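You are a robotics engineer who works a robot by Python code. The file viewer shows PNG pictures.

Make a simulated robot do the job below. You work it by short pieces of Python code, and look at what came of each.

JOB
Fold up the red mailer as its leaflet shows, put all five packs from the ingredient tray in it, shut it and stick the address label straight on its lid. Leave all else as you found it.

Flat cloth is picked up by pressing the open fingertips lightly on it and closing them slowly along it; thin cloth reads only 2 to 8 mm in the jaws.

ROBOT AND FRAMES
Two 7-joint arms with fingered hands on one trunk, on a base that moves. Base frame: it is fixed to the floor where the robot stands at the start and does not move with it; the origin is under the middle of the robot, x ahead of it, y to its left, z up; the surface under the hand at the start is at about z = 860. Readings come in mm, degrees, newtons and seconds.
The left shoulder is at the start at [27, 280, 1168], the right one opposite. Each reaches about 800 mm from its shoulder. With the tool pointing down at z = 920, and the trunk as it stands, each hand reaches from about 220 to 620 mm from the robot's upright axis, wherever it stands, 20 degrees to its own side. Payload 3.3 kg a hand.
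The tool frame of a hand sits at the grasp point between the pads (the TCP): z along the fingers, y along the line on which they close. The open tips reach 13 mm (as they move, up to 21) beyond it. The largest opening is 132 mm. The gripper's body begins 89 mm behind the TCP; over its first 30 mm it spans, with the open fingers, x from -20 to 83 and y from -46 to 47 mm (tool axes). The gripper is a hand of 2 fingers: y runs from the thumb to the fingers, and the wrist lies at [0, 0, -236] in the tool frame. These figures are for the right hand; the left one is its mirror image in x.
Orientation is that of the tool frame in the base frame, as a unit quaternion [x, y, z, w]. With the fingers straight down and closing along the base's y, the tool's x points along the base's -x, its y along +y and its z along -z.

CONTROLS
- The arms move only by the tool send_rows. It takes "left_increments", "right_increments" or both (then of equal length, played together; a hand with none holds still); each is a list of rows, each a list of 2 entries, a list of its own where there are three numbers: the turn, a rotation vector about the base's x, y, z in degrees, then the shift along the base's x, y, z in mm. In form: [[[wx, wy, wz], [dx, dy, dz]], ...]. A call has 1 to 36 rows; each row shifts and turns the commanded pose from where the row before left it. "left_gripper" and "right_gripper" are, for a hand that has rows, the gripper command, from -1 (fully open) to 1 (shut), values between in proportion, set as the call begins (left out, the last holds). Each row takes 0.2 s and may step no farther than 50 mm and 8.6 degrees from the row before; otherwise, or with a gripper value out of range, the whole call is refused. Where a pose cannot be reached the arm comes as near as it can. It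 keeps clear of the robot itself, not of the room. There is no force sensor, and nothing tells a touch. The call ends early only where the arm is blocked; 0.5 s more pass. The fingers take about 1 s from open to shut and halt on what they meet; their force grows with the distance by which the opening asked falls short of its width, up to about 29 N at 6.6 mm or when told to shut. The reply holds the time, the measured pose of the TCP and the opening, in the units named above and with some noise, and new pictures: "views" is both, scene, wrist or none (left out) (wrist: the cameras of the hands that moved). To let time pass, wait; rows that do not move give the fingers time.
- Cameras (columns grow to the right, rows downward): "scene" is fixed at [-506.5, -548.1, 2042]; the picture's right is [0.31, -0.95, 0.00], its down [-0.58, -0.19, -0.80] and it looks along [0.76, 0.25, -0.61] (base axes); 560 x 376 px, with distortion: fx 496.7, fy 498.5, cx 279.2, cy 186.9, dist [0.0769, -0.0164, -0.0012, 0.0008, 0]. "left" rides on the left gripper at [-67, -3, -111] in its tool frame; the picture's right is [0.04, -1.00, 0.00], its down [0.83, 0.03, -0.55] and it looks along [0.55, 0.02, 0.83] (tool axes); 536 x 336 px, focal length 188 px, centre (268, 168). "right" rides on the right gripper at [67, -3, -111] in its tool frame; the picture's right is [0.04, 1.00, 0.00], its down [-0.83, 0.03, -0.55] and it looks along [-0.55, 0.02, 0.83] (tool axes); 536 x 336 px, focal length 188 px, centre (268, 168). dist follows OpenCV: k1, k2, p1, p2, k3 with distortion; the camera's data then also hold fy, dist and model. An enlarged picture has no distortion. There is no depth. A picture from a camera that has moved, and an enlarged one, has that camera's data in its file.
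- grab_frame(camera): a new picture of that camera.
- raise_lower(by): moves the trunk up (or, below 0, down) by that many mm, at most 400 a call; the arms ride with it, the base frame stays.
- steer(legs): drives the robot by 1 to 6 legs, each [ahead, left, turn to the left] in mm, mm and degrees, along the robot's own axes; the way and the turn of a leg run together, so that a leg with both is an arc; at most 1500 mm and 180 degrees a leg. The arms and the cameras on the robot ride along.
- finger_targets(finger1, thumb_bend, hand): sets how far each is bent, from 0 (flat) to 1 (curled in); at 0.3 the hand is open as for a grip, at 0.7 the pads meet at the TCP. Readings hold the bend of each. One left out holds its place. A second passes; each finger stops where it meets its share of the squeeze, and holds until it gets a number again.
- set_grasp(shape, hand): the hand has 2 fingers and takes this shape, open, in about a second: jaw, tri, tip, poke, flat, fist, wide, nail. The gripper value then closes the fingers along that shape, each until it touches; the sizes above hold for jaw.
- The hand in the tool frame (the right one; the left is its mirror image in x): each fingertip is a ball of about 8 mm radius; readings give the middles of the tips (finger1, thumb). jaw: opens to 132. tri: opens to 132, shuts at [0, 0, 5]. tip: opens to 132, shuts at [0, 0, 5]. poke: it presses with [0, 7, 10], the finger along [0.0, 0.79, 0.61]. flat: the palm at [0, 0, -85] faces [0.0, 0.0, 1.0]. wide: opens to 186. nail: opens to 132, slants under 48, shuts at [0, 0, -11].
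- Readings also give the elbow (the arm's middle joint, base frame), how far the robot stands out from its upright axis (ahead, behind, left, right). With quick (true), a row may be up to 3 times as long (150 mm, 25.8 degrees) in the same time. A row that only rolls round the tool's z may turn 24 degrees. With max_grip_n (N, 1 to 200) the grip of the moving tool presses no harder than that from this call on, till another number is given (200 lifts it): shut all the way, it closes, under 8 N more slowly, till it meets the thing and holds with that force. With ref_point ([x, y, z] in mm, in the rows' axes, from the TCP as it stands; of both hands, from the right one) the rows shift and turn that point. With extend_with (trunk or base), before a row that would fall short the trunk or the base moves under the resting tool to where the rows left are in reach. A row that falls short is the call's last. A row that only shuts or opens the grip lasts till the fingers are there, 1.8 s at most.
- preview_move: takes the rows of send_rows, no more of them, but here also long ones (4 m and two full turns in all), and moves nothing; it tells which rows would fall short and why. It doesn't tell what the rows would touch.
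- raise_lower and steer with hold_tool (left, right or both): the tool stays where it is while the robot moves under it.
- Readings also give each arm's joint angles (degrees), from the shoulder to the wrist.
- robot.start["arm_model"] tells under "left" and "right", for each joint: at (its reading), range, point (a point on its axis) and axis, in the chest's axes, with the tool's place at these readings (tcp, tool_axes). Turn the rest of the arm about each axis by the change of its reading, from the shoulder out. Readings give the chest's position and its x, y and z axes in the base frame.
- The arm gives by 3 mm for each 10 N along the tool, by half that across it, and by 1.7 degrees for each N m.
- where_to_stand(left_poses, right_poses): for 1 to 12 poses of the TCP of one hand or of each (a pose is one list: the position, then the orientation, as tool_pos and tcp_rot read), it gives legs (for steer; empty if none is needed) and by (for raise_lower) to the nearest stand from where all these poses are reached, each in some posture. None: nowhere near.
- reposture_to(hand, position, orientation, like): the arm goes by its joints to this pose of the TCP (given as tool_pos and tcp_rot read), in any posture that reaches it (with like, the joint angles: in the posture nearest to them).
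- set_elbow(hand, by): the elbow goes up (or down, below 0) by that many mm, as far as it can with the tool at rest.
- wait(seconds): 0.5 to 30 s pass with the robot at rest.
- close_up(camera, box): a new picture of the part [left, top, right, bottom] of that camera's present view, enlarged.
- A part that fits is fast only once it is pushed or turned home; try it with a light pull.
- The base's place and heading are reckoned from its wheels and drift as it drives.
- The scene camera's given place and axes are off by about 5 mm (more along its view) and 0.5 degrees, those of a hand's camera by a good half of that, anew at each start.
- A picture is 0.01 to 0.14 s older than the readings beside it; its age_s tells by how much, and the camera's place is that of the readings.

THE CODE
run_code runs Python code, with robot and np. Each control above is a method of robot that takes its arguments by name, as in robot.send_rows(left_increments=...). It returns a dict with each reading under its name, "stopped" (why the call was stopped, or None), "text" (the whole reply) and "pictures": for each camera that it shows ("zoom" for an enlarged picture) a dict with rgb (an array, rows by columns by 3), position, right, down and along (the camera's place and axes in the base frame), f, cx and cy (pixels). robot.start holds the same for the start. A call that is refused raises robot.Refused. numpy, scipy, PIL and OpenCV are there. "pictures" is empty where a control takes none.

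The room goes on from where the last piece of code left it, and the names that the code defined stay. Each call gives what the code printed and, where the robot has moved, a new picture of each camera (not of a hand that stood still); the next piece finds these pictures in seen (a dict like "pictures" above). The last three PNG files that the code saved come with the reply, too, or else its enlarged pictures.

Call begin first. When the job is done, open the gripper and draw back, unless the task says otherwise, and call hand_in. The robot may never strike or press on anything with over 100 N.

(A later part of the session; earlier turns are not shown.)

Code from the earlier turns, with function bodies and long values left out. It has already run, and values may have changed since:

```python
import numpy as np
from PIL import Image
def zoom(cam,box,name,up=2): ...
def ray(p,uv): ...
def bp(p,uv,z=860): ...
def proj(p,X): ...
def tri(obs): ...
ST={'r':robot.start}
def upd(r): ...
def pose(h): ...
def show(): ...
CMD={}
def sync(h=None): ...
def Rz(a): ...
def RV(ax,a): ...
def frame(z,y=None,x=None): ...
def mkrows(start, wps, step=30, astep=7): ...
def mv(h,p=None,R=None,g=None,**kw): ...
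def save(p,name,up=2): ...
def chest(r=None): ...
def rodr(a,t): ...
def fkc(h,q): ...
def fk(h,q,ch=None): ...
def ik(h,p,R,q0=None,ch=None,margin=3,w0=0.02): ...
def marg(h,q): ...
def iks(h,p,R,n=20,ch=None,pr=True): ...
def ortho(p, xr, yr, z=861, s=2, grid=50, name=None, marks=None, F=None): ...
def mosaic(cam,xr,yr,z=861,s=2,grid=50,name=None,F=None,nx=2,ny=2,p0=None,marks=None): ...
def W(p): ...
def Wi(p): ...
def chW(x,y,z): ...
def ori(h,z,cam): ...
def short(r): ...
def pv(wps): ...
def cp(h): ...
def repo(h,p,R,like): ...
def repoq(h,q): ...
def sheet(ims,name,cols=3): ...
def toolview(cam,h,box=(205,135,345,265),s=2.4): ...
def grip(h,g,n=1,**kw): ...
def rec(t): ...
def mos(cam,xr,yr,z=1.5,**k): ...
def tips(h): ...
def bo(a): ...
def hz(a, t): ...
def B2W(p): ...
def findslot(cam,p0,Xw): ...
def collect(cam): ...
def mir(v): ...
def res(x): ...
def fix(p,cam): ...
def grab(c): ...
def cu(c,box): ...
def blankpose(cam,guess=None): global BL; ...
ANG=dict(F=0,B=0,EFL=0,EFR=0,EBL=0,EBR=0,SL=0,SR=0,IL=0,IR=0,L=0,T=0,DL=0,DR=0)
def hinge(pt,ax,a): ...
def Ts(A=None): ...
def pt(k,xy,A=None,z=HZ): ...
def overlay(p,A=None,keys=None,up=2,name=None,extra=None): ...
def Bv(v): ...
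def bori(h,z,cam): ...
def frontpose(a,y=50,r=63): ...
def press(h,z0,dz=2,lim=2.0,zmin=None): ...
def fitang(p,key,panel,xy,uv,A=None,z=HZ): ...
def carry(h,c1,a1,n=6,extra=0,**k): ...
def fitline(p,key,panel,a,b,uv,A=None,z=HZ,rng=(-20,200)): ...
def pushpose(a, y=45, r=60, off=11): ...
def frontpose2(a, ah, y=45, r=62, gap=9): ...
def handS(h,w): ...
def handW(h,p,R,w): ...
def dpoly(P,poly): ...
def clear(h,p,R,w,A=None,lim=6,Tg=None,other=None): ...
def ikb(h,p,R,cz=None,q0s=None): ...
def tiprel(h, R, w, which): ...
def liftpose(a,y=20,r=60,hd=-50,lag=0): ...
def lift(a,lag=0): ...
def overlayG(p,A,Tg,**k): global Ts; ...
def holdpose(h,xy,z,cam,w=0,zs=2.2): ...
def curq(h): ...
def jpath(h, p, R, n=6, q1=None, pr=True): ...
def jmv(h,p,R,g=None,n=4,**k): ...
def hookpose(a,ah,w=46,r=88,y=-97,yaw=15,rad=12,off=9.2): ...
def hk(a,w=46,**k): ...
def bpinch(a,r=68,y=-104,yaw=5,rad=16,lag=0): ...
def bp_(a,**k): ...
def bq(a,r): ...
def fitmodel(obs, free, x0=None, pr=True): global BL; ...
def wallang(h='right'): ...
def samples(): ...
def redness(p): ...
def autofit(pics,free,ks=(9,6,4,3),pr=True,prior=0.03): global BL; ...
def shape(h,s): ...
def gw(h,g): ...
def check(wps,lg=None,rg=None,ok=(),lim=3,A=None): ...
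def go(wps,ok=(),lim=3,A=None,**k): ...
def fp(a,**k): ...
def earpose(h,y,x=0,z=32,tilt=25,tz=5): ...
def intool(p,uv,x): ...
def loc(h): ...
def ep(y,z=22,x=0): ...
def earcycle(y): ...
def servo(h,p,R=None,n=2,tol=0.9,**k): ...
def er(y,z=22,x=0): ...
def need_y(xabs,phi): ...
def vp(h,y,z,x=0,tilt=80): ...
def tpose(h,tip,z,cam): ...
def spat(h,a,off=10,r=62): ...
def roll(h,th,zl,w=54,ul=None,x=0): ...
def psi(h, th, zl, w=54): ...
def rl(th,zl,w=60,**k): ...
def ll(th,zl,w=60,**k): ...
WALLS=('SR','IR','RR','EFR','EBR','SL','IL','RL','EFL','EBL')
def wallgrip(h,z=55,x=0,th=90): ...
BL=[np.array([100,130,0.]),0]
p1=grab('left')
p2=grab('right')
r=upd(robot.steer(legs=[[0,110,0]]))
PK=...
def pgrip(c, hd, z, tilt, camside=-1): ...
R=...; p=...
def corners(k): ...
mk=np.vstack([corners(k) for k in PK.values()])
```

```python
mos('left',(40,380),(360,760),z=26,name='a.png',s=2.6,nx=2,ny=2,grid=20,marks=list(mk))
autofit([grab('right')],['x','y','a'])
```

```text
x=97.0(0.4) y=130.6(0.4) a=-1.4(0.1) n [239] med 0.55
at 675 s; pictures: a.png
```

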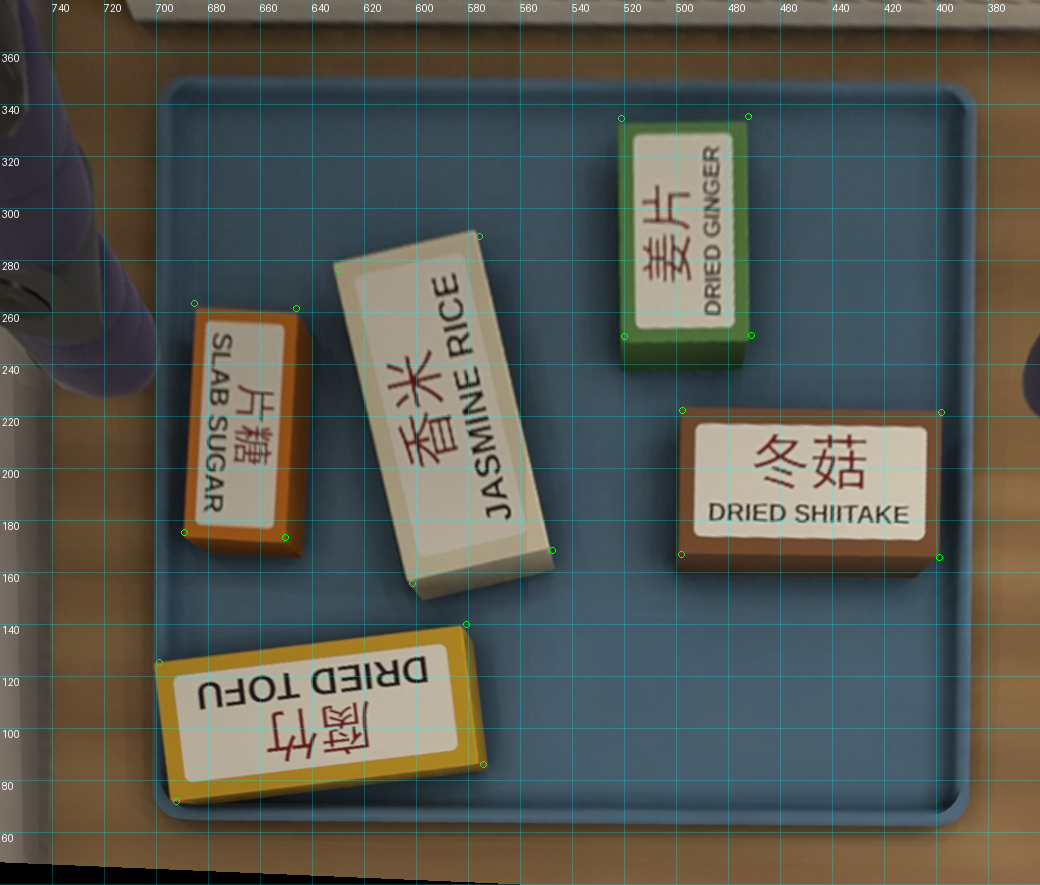

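```python
def pick(n,tilt,dz=10,cs=-1,extra=13,along=0):
    k=PK[n];c=np.array(k['c'])+along*hz(k['hd'],0)[:2];p,R=pgrip(c,k['hd'],k['top']-dz,tilt,cs);k.update(tilt=tilt,dz=dz,cs=cs,along=along)
    w=jpath('left',p+[0,0,75],R,n=3);pv(w+[{'left':(p,R)}])
    go(w,lg=1-2*(k['Wd']+extra)/132)
    servo('left',p+[0,0,25],R,n=1);mv('left',cp('left')+[0,0,-25],step=8,lim=0)
    print('tips',tips('left'));a=Image.fromarray(grab('left')['rgb'])
    grip('left',1,n=3,max_grip_n=12);print('width',ST['r']['left_width'],'tips',tips('left'))
    k['gz']=tips('left')[:,2].mean()
    mv('left',cp('left')+[0,0,30],step=8,lim=0);mv('left',cp('left')+[0,0,80],step=20);print('width',ST['r']['left_width'])
    sheet([a,grab('left')],'a.png',2)
pick('rice',30)
```

```text
jpath left [  95.   58. -112.   83.  -48.  -14.   36.] e 0.0
PV: every row is in reach
left at [217.9 591.2  95. ] err [-2.   3.1 -3. ] ang 0.3 w 68.0 J [ 100.   58. -121.   85.  -44.  -12.   39.]
left at [217.4 587.7  45.2] err [-2.6 -0.3 -2.8] ang 0.3 w 68.4 J [  92.   56. -121.   81.  -37.  -14.   38.]
left at [221.2 588.8  47.1] err [-0.8  0.5 -3.2] ang 0.3 w 68.4 J [  92.   56. -121.   81.  -37.  -13.   37.]
left servo at [221.2 588.8  47.1] cmd [222.  588.3  50.3]
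left at [220.9 588.9  22.1] err [-1.2  0.6 -3.2] ang 0.3 w 68.4 J [  88.   54. -121.   77.  -33.  -13.   36.]
tips [[232.6 548.7  18.2]
 [214.  631.1  16.9]]
width 49.9 tips [[231.9 557.2  18.6]
 [216.6 622.   18.9]]
left at [221.8 591.2  54.8] err [-0.3  2.9 -0.5] ang 0.3 w 50.3 J [  93.   56. -120.   81.  -39.  -13.   37.]
left at [223.1 592.6 134.1] err [ 1.   4.3 -1.2] ang 0.3 w 50.3 J [ 106.   59. -118.   86.  -52.  -10.   39.]
width 50.3
at 685 s; pictures: scene, left, a.png
```

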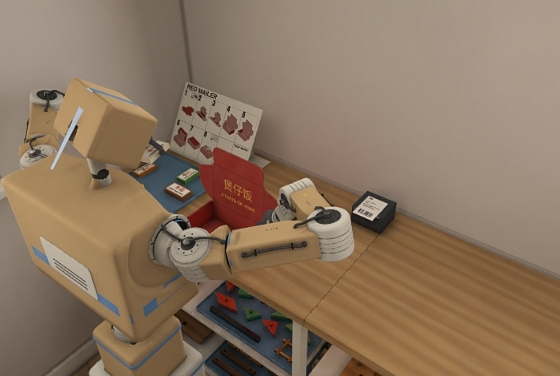

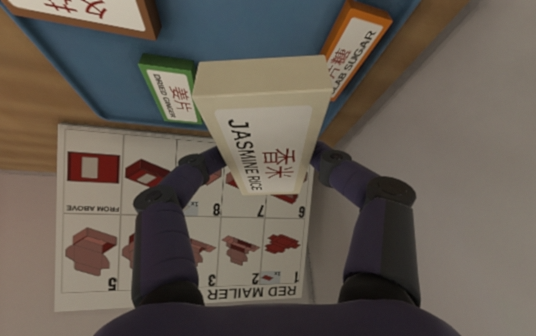

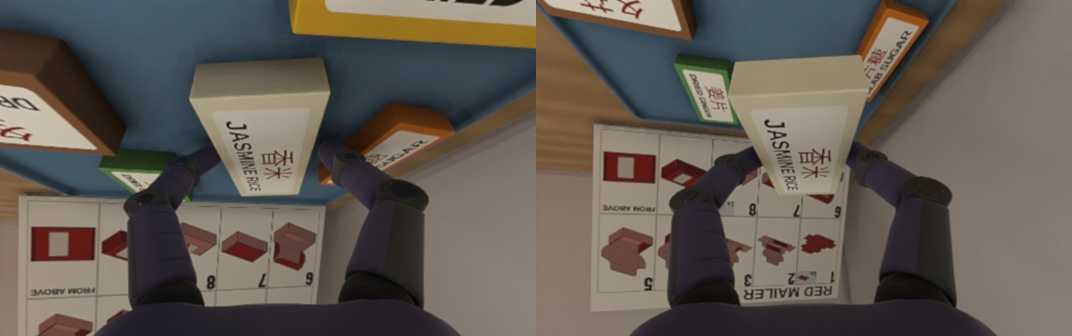

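```python
TRAYZ=4.5
def place(n,xy,zs,hd=None,run=True,via=(110,440)):
    k=PK[n];hd=BL[1] if hd is None else hd;zt=zs+k['gz']-TRAYZ+0.5
    c=B2W([xy[0],xy[1],0])+k['along']*hz(hd,0);p,R=pgrip(c,hd,zt,k['tilt'],k['cs'])
    zc=p[2]-zs+100
    w=[{'left':([via[0],via[1],max(zc,cp('left')[2])],R)},{'left':([p[0],p[1]+40,zc],R)},{'left':([p[0],p[1],zc],R)}]
    pv(w+[{'left':(p,R)}]);print(check(w+[{'left':(p,R)}],lim=3))
    if not run: return
    go(w,step=25);servo('left',p+[0,0,22],R,n=1,step=12,lim=0);mv('left',cp('left')+[0,0,-22],step=6,lim=-3)
    print('tips',loc('left'),'want z',zt,ST['r']['left_width'])
    grip('left',1-2*(k['Wd']+7)/132,n=3)
    a=Image.fromarray(grab('left')['rgb'])
    mv('left',cp('left')+[0,0,30],step=8,lim=-6);mv('left',[p[0]-10,p[1],135],step=20,lim=-6)
    sheet([a,grab('left')],'a.png',2)
place('rice',(5,43),2.4,run=False)
```

```text
PV: every row is in reach
{}
at 685 s; pictures: scene
```

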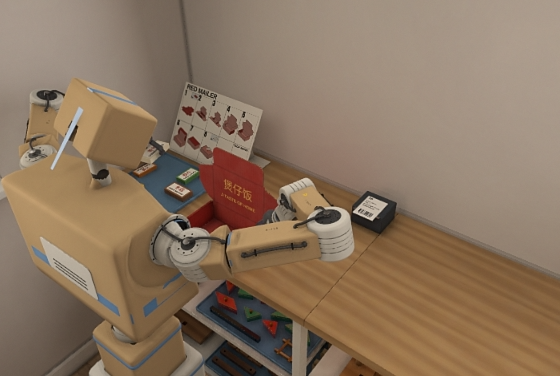

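```python
import inspect
show()
print(PK, BL, ANG)
```

```text
left [904.9 419.3 994.1] [0.965, -0.056, 0.257, 0.016] w 50.3 J [105.6, 59.1, -118.4, 85.8, -51.6, -10.2, 38.6] elb [597.7, 560.3, 1310.0]
right [ 518.8 -168.4 1027.9] [0.18, 0.946, 0.251, 0.096] w 0.0 J [111.0, 55.7, -115.2, 122.3, -46.1, 11.3, 71.2] elb [260.6, -408.6, 1334.7]
t 684.6 base [239.8, 133.1, -19.6] chest [250.0, 134.7, 1280.2] out [550.0, 301.0, 586.0, 575.0] [-565.0, 196.0]
{'rice': {'c': [222.4, 588.6], 'hd': 13.2, 'L': 124, 'Wd': 55.5, 'top': 28.7, 'tilt': 30, 'dz': 10, 'cs': -1, 'along': 0, 'gz': np.float64(18.71625507412068)}, 'tofu': {'c': [105.7, 636.4], 'hd': 97, 'L': 119, 'Wd': 54, 'top': 26.5}, 'shii': {'c': [194, 448], 'hd': 89.4, 'L': 99.5, 'Wd': 55.5, 'top': 28}, 'ginger': {'c': [292.8, 496], 'hd': 0.7, 'L': 84, 'Wd': 49, 'top': 24.3}, 'sugar': {'c': [218.3, 667.6], 'hd': -2.6, 'L': 88, 'Wd': 39, 'top': 22.7}} [array([ 97. , 130.6,   0. ]), np.float64(-1.4368542359857557)] {'F': 90, 'B': np.float64(85.97177711089472), 'EFL': np.float64(89.60634900144144), 'EFR': 89, 'EBL': np.float64(86.82706272756019), 'EBR': 89, 'SL': 90, 'SR': 90, 'IL': 180, 'IR': 180, 'L': np.float64(-0.3494598118647144), 'T': 0, 'DL': 0, 'DR': 0}
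at 685 s; pictures: none, as the robot has not moved
```

```python
place('rice',(6,43),2.4)
show()
```

```text
PV: every row is in reach
{}
left at [102.1 176.1 120.2] err [0.5 2.6 1.2] ang 0.2 w 49.9 J [ 107.   -3. -116.  112.  -70.  -22.  113.]
left at [101.7 174.7  42.2] err [-0.6  3.  -2.5] ang 0.2 w 49.9 J [  95.   -6. -124.  103.  -64.  -32.  108.]
left servo at [101.7 174.7  42.2] cmd [102.3 171.6  44.7]
left at [103.3 172.3  21.7] err [ 1.   0.6 -1. ] ang 0.2 w 49.9 J [  91.   -6. -124.   99.  -63.  -34.  104.]
tips [[ 7.7  7.9 16.8]
 [ 7.4 74.5 17.2]] want z 17.11625507412068 49.9
left at [101.8 171.7  53.5] err [-0.5  0.1  0.8] ang 0.3 w 62.6 J [  95.   -5. -121.  104.  -67.  -32.  108.]
left at [ 91.8 174.2 133. ] err [ 0.2  0.7 -2. ] ang 0.1 w 62.5 J [ 111.   -4. -116.  115.  -70.  -20.  117.]
left [640.9  69.2 993. ] [0.95, -0.177, 0.254, 0.048] w 62.5 J [110.6, -4.4, -116.0, 115.1, -70.2, -20.0, 117.0] elb [601.4, 254.8, 1372.3]
right [ 518.2 -170.9 1027.6] [0.179, 0.946, 0.252, 0.096] w 0.0 J [110.5, 55.5, -115.4, 122.2, -45.7, 10.9, 70.9] elb [260.8, -407.2, 1339.1]
t 697.5 base [239.9, 133.1, -19.6] chest [249.0, 132.1, 1284.4] out [412.0, 301.0, 336.0, 577.0] [-565.0, 196.0]
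at 698 s; pictures: scene, left, a.png
```

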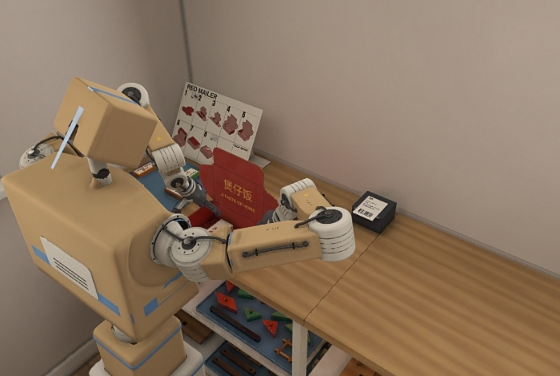

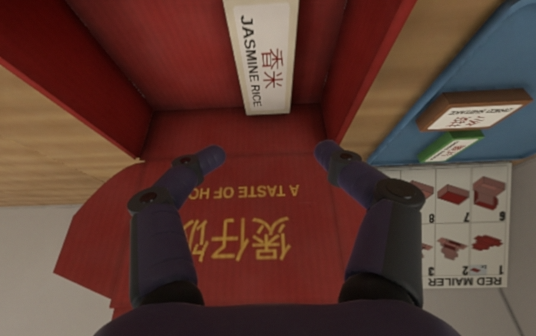

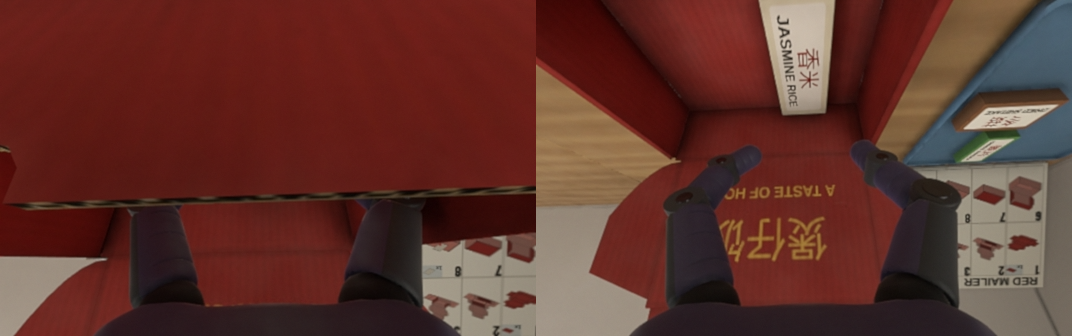

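```python
p=grab('left')
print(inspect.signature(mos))
mos('left',(20,200),(0,270),z=26.6,s=3,grid=20,name='m.png')
k=PK['tofu']
for tilt in (25,35):
  for hd in (97,97-180):
    pp,R=pgrip(np.array(k['c']),hd,k['top']-5,tilt,-1)
    print(tilt,hd,pp); 
    try:
        w=jpath('left',pp+[0,0,75],R,n=3);pv(w+[{'left':(pp,R)}]);print(check(w,lim=3))
    except Exception as e: print(e)
```

```text
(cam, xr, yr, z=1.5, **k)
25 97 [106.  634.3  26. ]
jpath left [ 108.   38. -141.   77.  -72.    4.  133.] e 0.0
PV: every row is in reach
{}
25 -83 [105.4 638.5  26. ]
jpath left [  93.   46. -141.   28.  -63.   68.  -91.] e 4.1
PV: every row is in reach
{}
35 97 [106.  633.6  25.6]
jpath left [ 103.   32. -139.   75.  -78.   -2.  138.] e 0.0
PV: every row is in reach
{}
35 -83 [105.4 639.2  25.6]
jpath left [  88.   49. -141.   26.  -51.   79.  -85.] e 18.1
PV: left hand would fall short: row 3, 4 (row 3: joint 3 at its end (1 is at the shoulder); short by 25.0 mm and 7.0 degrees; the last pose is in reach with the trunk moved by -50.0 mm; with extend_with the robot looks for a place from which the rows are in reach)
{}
at 698 s; pictures: scene, m.png
```

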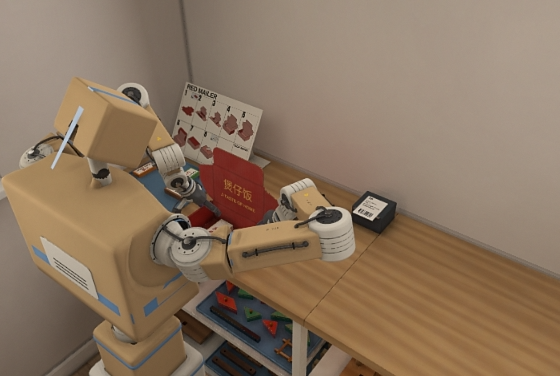

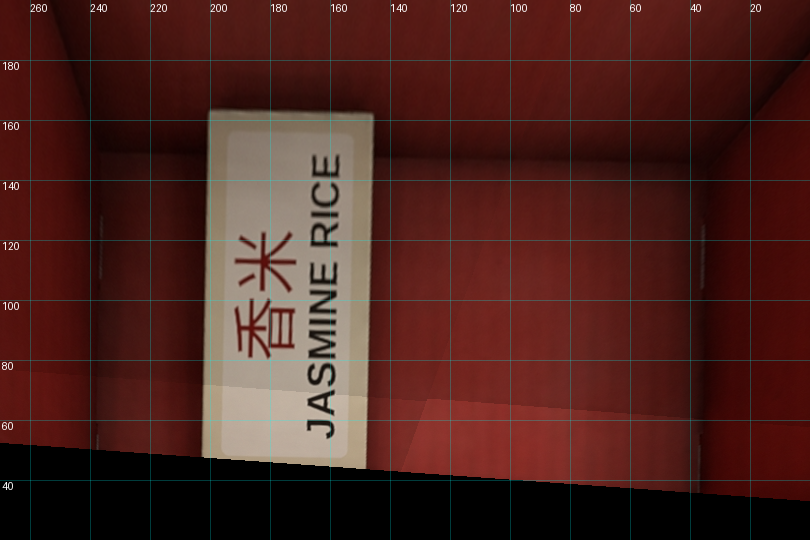

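```python
go([{'left':([70,300,150],pose('left')[1] if False else CMD['left'][1])}] if False else [{'left':([75,330,150],CMD['left'][1])}],step=30)
pick('tofu',25,dz=4.0,extra=11)
```

```text
left at [ 74.2 329.6 150. ] err [-0.8 -0.4  0. ] ang 0.1 w 62.5 J [ 116.   28. -122.  139.  -68.  -29.  105.]
jpath left [ 108.   38. -140.   77.  -72.    4.  133.] e 0.0
PV: every row is in reach
left at [105.5 633.5 102.5] err [-0.4 -0.8  0.5] ang 0.2 w 64.1 J [ 107.   41. -136.   79.  -76.    0.  132.]
left servo at [105.1 634.5  53.1] cmd [105.5 634.1  53.3]
left at [104.3 635.4  29.3] err [-1.2  1.3  1. ] ang 0.2 w 64.1 J [  94.   40. -131.   71.  -70.   -4.  130.]
tips [[144.4 642.5  24.2]
 [ 62.6 632.6  24.2]]
width 48.9 tips [[134.4 641.9  24. ]
 [ 70.4 634.5  24.3]]
left at [105.5 636.7  57.1] err [-0.   2.5 -1.2] ang 0.1 w 48.9 J [  98.   41. -130.   74.  -74.   -4.  130.]
left at [104.  634.6 137.5] err [-1.5  0.4 -0.8] ang 0.1 w 48.9 J [ 111.   43. -132.   80.  -82.    0.  130.]
width 48.9
at 711 s; pictures: scene, left, a.png
```

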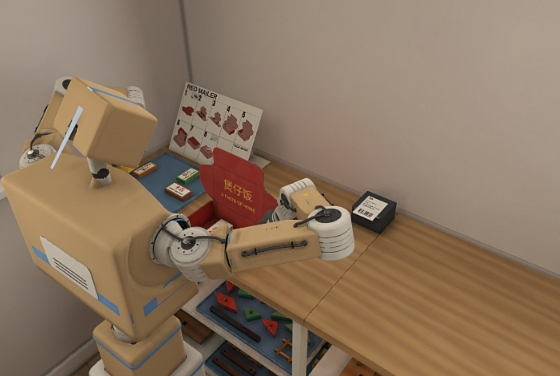

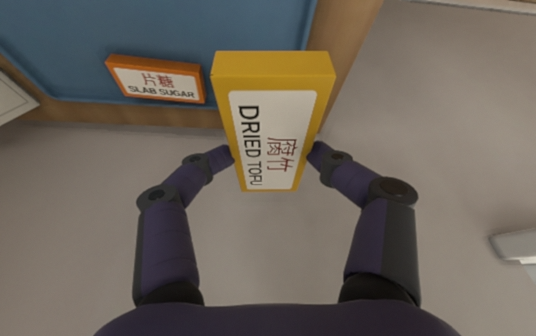

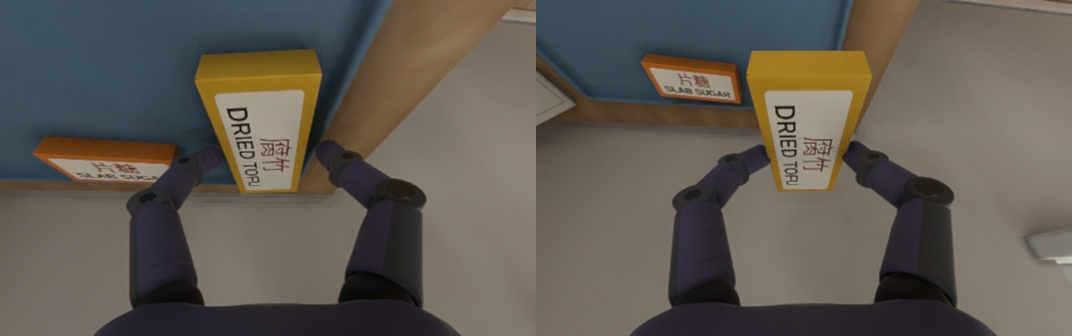

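```python
place('tofu',(6,-40),2.4,run=False)
```

```text
PV: every row is in reach
{}
at 711 s; pictures: scene
```

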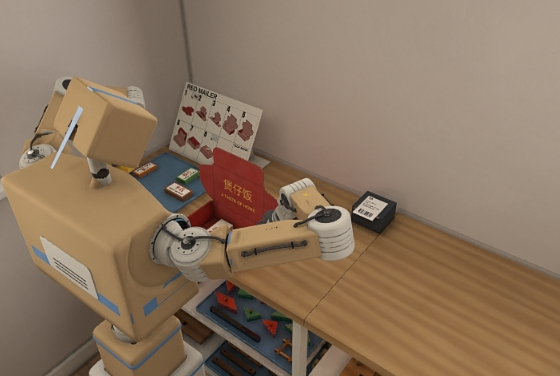

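```python
place('tofu',(6,-40),2.4,via=(100,440))
mos('left',(20,200),(0,270),z=25,s=3,grid=20,name='m.png')
```

```text
PV: every row is in reach
{}
left at [ 98.8  92.3 122.3] err [-1.1  1.8 -2.4] ang 0.5 w 48.8 J [ 105.  -16. -112.   92.  -70.  -11.  106.]
left at [98.7 91.1 48. ] err [-2.8  1.1 -2.2] ang 0.5 w 48.8 J [  94.  -17. -116.   85.  -68.  -19.  101.]
left servo at [98.7 91.1 48. ] cmd [101.5  90.   50.2]
left at [99.4 90.5 28.3] err [-2.   0.5  0.1] ang 0.5 w 48.8 J [  89.  -17. -117.   81.  -67.  -23.   98.]
tips [[  5.3 -70.5  24.3]
 [  5.1  -6.9  24.4]] want z 22.525662248345746 48.8
left at [101.4  89.8  57. ] err [-0.1 -0.2 -1.2] ang 0.5 w 61.4 J [  92.  -16. -113.   84.  -70.  -21.   99.]
left at [ 87.9  93.5 133.4] err [-2.   3.  -1.6] ang 0.5 w 61.4 J [ 107.  -15. -109.   95.  -73.  -10.  108.]
at 725 s; pictures: scene, left, a.png, m.png
```

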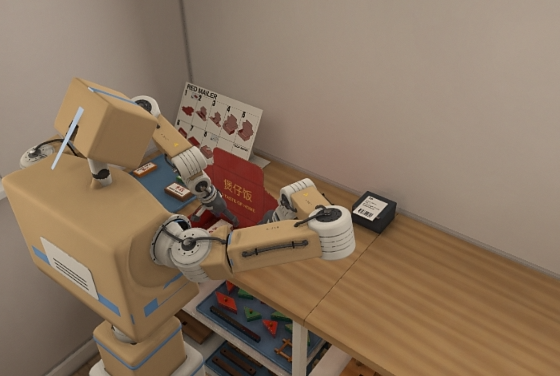

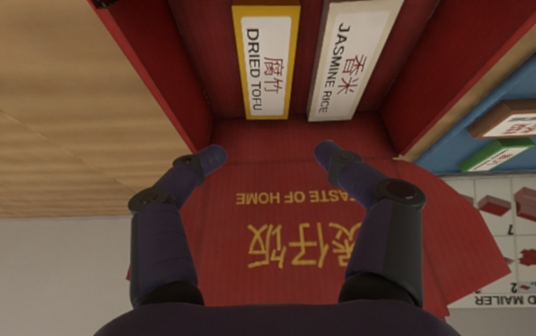

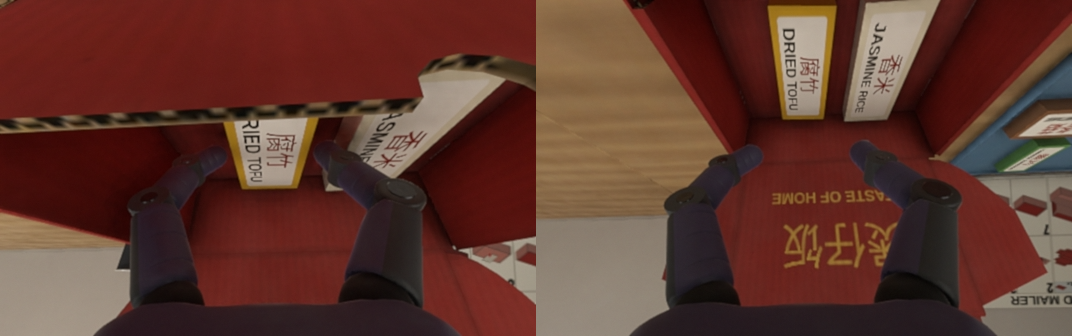

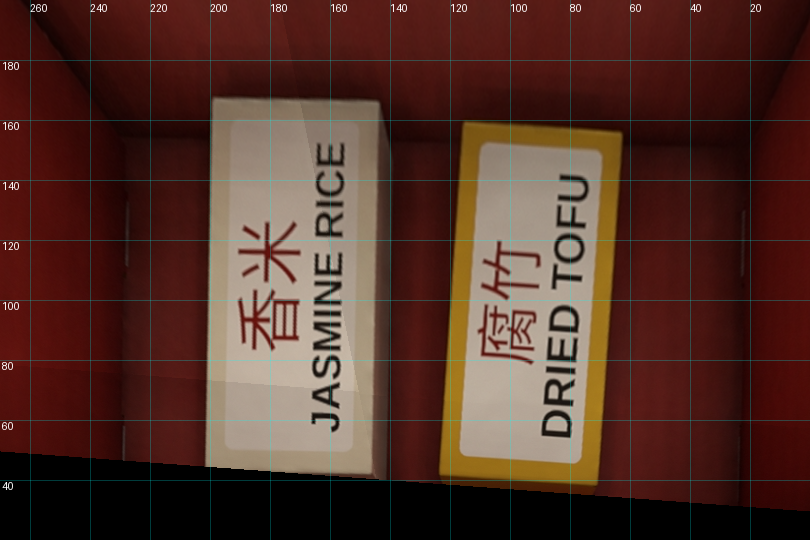

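```python
pl=grab('left');pr=grab('right')
print(BL)
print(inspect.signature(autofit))
r=autofit([pl,pr],['x','y','a','B','L'])
print(BL,ANG)
overlay(pl,name='o1.png');overlay(pr,name='o2.png')
k=PK['shii']
for tilt,hd in ((5,89.4),(15,89.4),(25,89.4),(15,-90.6)):
    pp,R=pgrip(np.array(k['c']),hd,k['top']-8,tilt,-1)
    print(tilt,hd,pp); 
    try:
        w=jpath('left',pp+[0,0,75],R,n=3);pv(w+[{'left':(pp,R)}]);print(check(w+[{'left':(pp,R)}],lim=8))
    except Exception as e: print(e)
```

```text
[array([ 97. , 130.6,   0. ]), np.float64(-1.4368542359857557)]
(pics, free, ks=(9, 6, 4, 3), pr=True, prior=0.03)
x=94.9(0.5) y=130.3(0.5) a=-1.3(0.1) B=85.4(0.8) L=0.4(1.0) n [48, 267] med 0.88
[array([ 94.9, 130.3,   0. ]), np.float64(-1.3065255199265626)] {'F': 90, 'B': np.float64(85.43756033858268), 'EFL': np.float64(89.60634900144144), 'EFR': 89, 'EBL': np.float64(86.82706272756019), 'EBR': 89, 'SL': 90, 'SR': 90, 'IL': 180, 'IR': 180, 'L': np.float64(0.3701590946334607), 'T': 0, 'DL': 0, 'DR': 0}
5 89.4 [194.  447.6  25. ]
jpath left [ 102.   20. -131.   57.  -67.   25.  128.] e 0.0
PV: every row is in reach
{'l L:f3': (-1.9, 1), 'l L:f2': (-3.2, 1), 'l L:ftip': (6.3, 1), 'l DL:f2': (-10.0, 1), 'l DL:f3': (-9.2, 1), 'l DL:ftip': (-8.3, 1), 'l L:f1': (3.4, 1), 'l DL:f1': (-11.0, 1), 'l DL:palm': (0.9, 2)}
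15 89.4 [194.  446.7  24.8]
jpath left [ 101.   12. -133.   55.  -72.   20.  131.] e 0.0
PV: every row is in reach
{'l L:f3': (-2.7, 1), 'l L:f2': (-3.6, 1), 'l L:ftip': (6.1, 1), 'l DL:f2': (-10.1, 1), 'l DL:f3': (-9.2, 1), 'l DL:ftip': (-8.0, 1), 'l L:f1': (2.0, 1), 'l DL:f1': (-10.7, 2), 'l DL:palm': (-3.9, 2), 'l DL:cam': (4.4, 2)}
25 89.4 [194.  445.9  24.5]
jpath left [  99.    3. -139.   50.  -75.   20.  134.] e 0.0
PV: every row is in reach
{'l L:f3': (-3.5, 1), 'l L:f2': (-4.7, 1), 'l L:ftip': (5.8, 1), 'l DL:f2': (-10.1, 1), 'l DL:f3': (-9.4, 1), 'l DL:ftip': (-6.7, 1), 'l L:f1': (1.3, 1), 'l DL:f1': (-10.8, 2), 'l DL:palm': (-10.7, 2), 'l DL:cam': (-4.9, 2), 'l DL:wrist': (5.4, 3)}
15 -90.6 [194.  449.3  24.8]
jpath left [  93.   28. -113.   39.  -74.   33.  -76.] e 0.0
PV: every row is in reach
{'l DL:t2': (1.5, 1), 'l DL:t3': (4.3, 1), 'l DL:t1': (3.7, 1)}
at 725 s; pictures: scene, o1.png, o2.png
```

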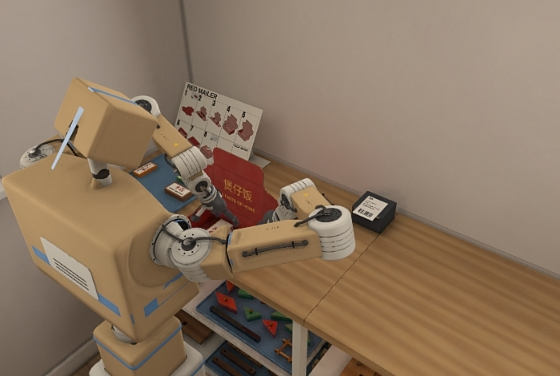

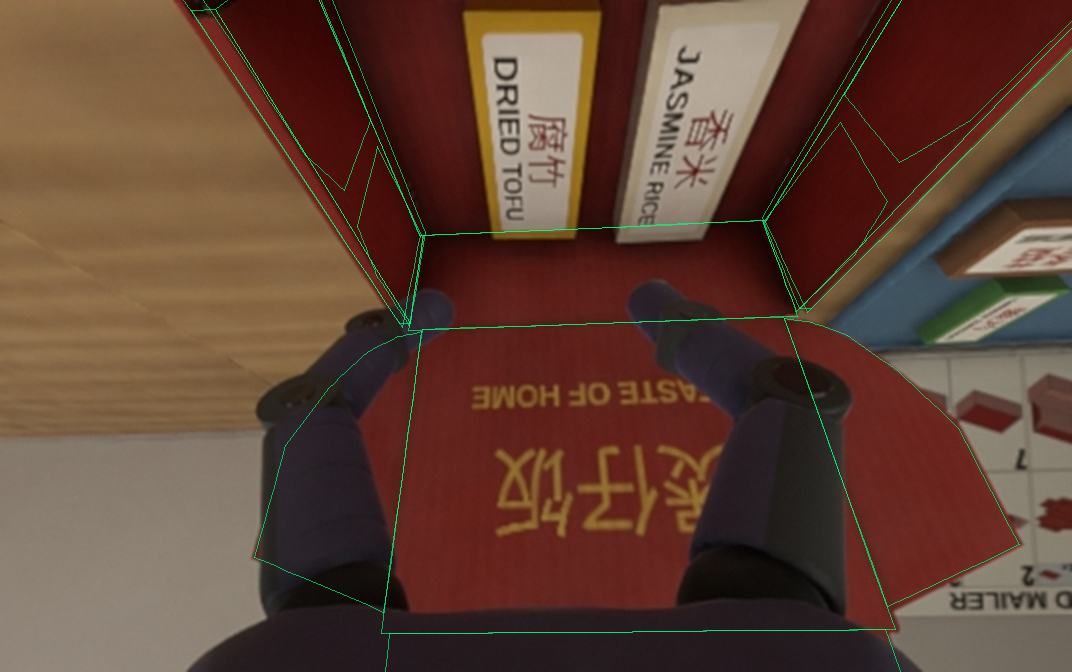

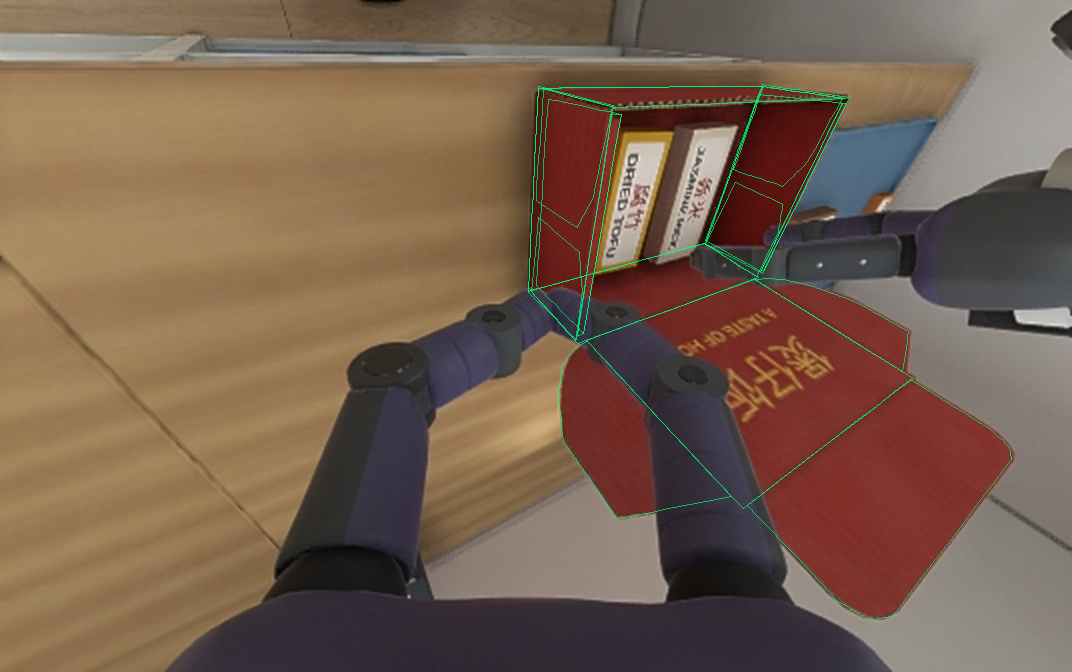

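```python
go([{'left':([75,250,150],CMD['left'][1])},{'left':([85,440,150],CMD['left'][1])}],step=30)
k=PK['shii'];k['hd']=-90.6
pp,R=pgrip(np.array(k['c']),k['hd'],k['top']-8,20,-1)
w=jpath('left',pp+[0,0,75],R,n=3);pv(w+[{'left':(pp,R)}]);print(check(w+[{'left':(pp,R)}],lim=15))
```

```text
left at [ 85.1 442.6 149.2] err [ 0.1  2.6 -0.8] ang 0.5 w 61.4 J [ 116.   60. -121.  132.  -65.  -20.   66.]
jpath left [  94.   28. -120.   39.  -68.   43.  -74.] e 0.0
PV: every row is in reach
{'l table:ftip': (12.0, 3), 'l table:ttip': (12.0, 3)}
at 729 s; pictures: scene, left
```

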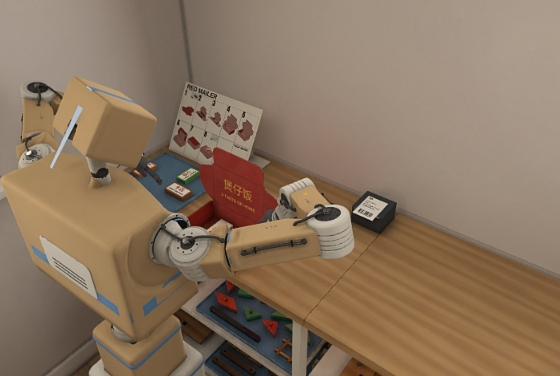

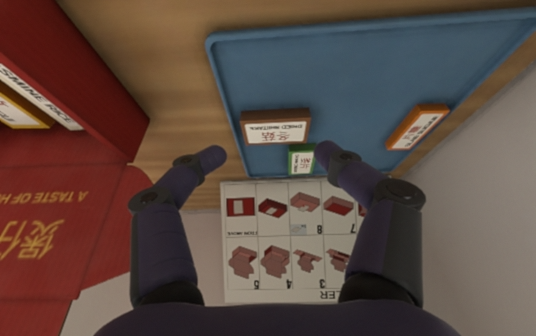

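```python
pick('shii',20,dz=8,extra=11)
place('shii',(7,43),26.6,run=False,via=(100,400))
```

```text
jpath left [  94.   28. -120.   39.  -68.   43.  -74.] e 0.0
PV: every row is in reach
left at [193.7 451.5  97.3] err [-0.3  1.8 -2.4] ang 0.5 w 65.8 J [  99.   32. -132.   52.  -53.   46.  -60.]
left at [193.5 452.4  47.5] err [-0.5  2.7 -2.2] ang 0.4 w 65.8 J [  91.   29. -132.   45.  -47.   47.  -60.]
left at [193.9 451.2  48.6] err [-0.6  3.7 -2.9] ang 0.3 w 65.8 J [  92.   29. -132.   46.  -48.   46.  -60.]
left servo at [193.9 451.2  48.6] cmd [194.5 447.5  51.5]
left at [194.9 448.6  23.2] err [ 0.5  1.1 -3.3] ang 0.3 w 65.8 J [  88.   27. -133.   41.  -44.   48.  -60.]
tips [[153.7 447.2  18.7]
 [236.5 446.5  18. ]]
width 50.9 tips [[162.2 447.8  18.7]
 [228.8 446.   19.1]]
left at [193.1 450.7  53.9] err [-1.3  3.2 -2.6] ang 0.3 w 50.4 J [  93.   30. -131.   47.  -48.   45.  -60.]
left at [190.4 448.8 135.6] err [-4.   1.3 -0.9] ang 0.2 w 50.4 J [ 105.   33. -131.   56.  -57.   46.  -60.]
width 50.4
PV: every row is in reach
{}
at 740 s; pictures: scene, left, a.png
```

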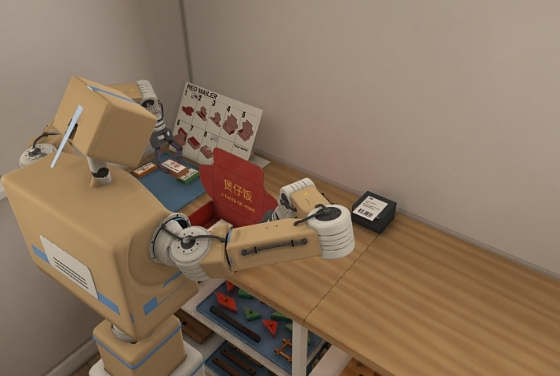

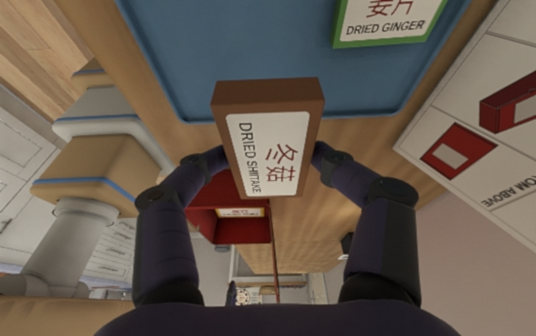

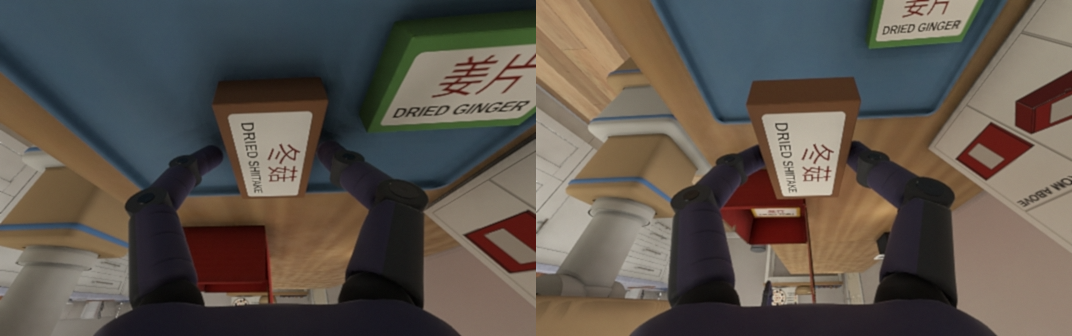

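```python
place('shii',(8,44),26.6,via=(100,400))
mos('left',(20,200),(0,270),z=50,s=3,grid=20,name='m.png')
```

```text
PV: every row is in reach
{}
left at [100.7 174.5 119.1] err [-1.5  0.3 -0.5] ang 0.4 w 50.4 J [ 105.    1. -111.  104.  -70.  -11.  101.]
left servo at [102.3 174.2  68. ] cmd [102.7 173.4  68.8]
left at [ 99.8 175.7  43.7] err [-2.9  2.3 -3.1] ang 0.3 w 50.4 J [  94.   -1. -119.   97.  -63.  -20.   96.]
tips [[ 5.  12.5 39. ]
 [ 6.1 79.1 39.5]] want z 41.52143487156727 50.4
left at [102.2 175.8  73.9] err [-0.5  2.4 -2.9] ang 0.4 w 63.0 J [  98.    0. -116.  100.  -66.  -17.   98.]
left at [ 91.1 177.  132.5] err [-1.1  2.9 -2.5] ang 0.4 w 63.0 J [ 107.    2. -110.  108.  -71.  -10.  104.]
at 752 s; pictures: scene, left, a.png, m.png
```

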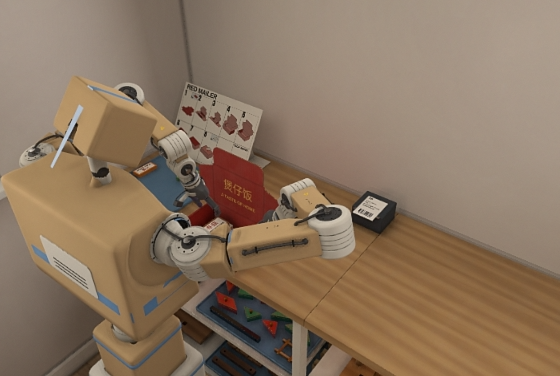

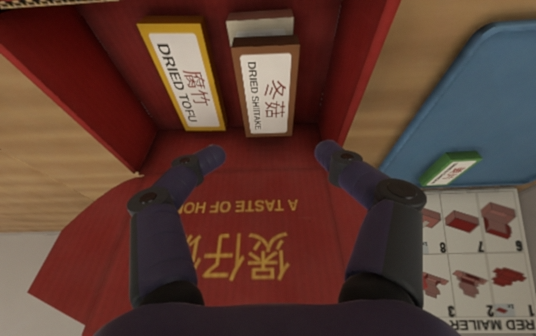

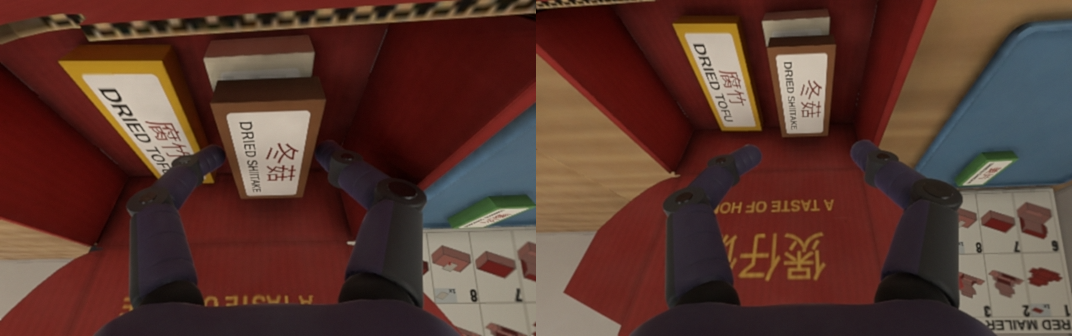

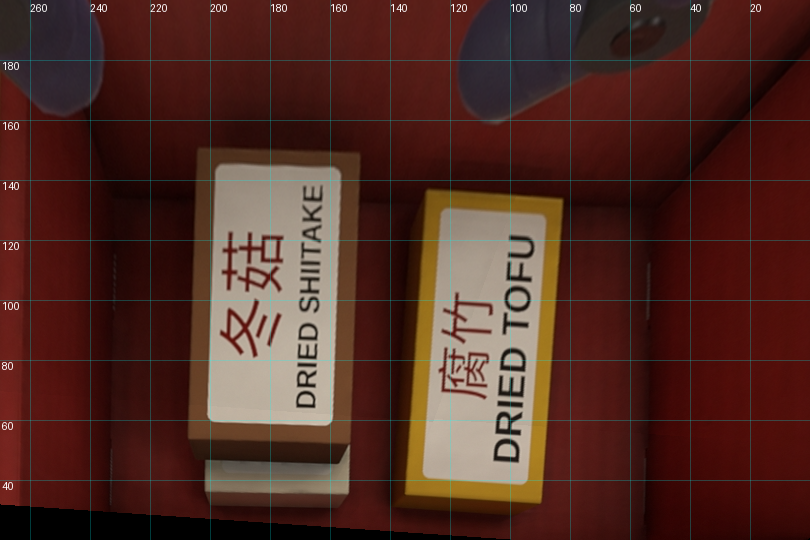

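```python
go([{'left':([75,250,150],CMD['left'][1])},{'left':([100,460,150],CMD['left'][1])}],step=30)
k=PK['ginger']
for t in (30,38):
    pp,R=pgrip(np.array(k['c']),k['hd'],k['top']-7,t,-1)
    w=jpath('left',pp+[0,0,75],R,n=3);pv(w+[{'left':(pp,R)}]);print(check(w+[{'left':(pp,R)}],lim=15))
```

```text
left at [101.7 464.5 150. ] err [1.7 4.5 0. ] ang 0.4 w 63.0 J [ 114.   60. -117.  121.  -67.  -11.   57.]
jpath left [  97.   38. -122.   68.  -40.   -2.   35.] e 0.0
PV: every row is in reach
{'l table:f3': (14.8, 3), 'l table:ftip': (9.3, 3), 'l table:ttip': (9.3, 3)}
jpath left [ 80.  48. -94.  76. -42. -20.  21.] e 0.0
PV: every row is in reach
{'l table:f3': (14.2, 3), 'l table:ftip': (9.3, 3), 'l table:ttip': (9.3, 3)}
at 755 s; pictures: scene, left
```

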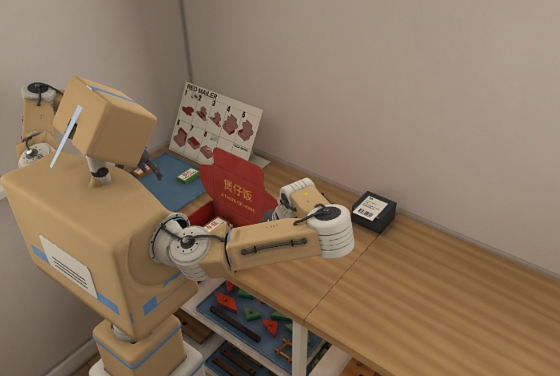

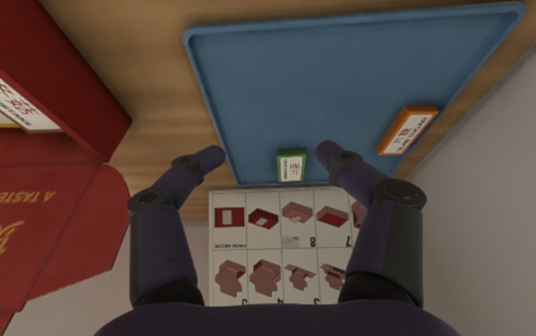

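```python
pick('ginger',30,dz=7,extra=13)
place('ginger',(6,-38),24.5,hd=-3.5,run=False,via=(100,420))
```

```text
jpath left [  97.   38. -122.   68.  -40.   -2.   35.] e 0.0
PV: every row is in reach
left at [289.5 499.8  95.8] err [-0.8  3.8 -0.8] ang 0.3 w 63.0 J [  96.   41. -120.   69.  -41.   -3.   33.]
left servo at [289.  495.5  46.1] cmd [291.1 494.3  47.4]
left at [289.9 496.4  21. ] err [-1.2  2.2 -1.4] ang 0.3 w 63.0 J [  84.   36. -119.   60.  -32.   -4.   30.]
tips [[293.2 457.4  17.1]
 [292.  536.5  16.8]]
width 44.6 tips [[293.1 466.5  16.9]
 [291.6 526.4  17.8]]
left at [289.5 494.8  53.2] err [-1.6  0.6  0.8] ang 0.2 w 44.6 J [  88.   39. -118.   65.  -36.   -5.   31.]
left at [289.4 495.  133. ] err [-1.7  0.7  0.6] ang 0.3 w 44.6 J [ 101.   41. -118.   72.  -46.   -3.   35.]
width 44.6
PV: every row is in reach
{}
at 765 s; pictures: scene, left, a.png
```

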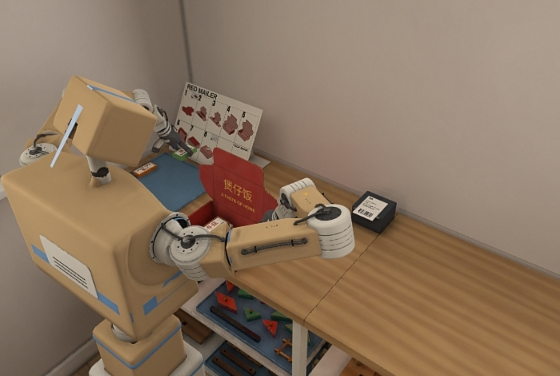

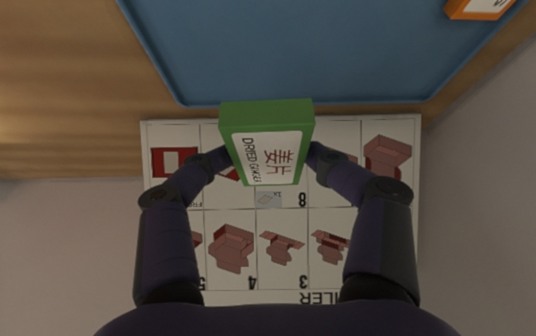

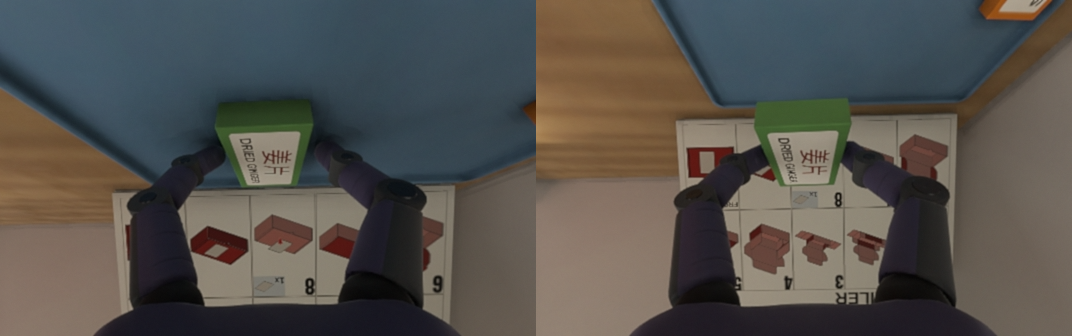

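```python
def boxdist(h,p,R,w,lo,hi):
    C,rad,N=handW(h,p,R,w);L=Rz(-BL[1]).apply(C-BL[0]);d=np.linalg.norm(np.maximum(np.maximum(np.array(lo)-L,L-np.array(hi)),0),axis=1)-rad
    i=d.argmin();return round(d[i],1),N[i]
k=PK['ginger']
for y in (-38,-41,-44):
    zt=24.5+k['gz']-TRAYZ+.5;pp,R=pgrip(B2W([6,y,0]),-3.5,zt,30,-1)
    print(y,boxdist('left',pp,R,56,[-45,18,0],[60,75,50.5]),clear('left',pp,R,56,lim=15))
```

```text
-38 (np.float64(2.6), 't2') {'RR:f2': 14.7, 'IR:f2': 14.7}
-41 (np.float64(4.7), 't2') {'RR:f2': 11.7, 'IR:f2': 11.7}
-44 (np.float64(7.1), 't2') {'RR:f1': 14.3, 'RR:f2': 8.7, 'IR:f1': 14.3, 'IR:f2': 8.7}
at 765 s; pictures: none, as the robot has not moved
```

```python
place('ginger',(7,-42),24.5,hd=-3,via=(100,420))
mos('left',(20,200),(0,270),z=45,s=3,grid=20,name='m.png')
```

```text
PV: every row is in reach
{}
left at [ 96.3  90.1 118.3] err [-2.2  1.8  0.6] ang 0.7 w 44.6 J [ 101.  -16. -110.   95.  -75.  -20.  108.]
left at [96.  91.3 63. ] err [-2.5  3.  -1.2] ang 0.5 w 44.6 J [  92.  -17. -115.   89.  -71.  -27.  105.]
left servo at [100.1  88.3  64.9] cmd [100.5  85.9  65.1]
left at [99.7 88.9 41. ] err [-0.8  3.  -2.1] ang 0.5 w 44.6 J [  86.  -16. -113.   84.  -72.  -32.   98.]
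tips [[  7.4 -71.4  36.5]
 [  8.7 -11.5  37.6]] want z 37.83755203988346 44.6
left at [97.  88.5 73.6] err [-3.5  2.5  0.5] ang 0.5 w 55.0 J [  90.  -16. -109.   88.  -76.  -30.  102.]
left at [ 86.7  90.1 133. ] err [-1.7  1.8 -2. ] ang 0.5 w 55.0 J [ 102.  -16. -109.   97.  -77.  -20.  111.]
at 778 s; pictures: scene, left, a.png, m.png
```

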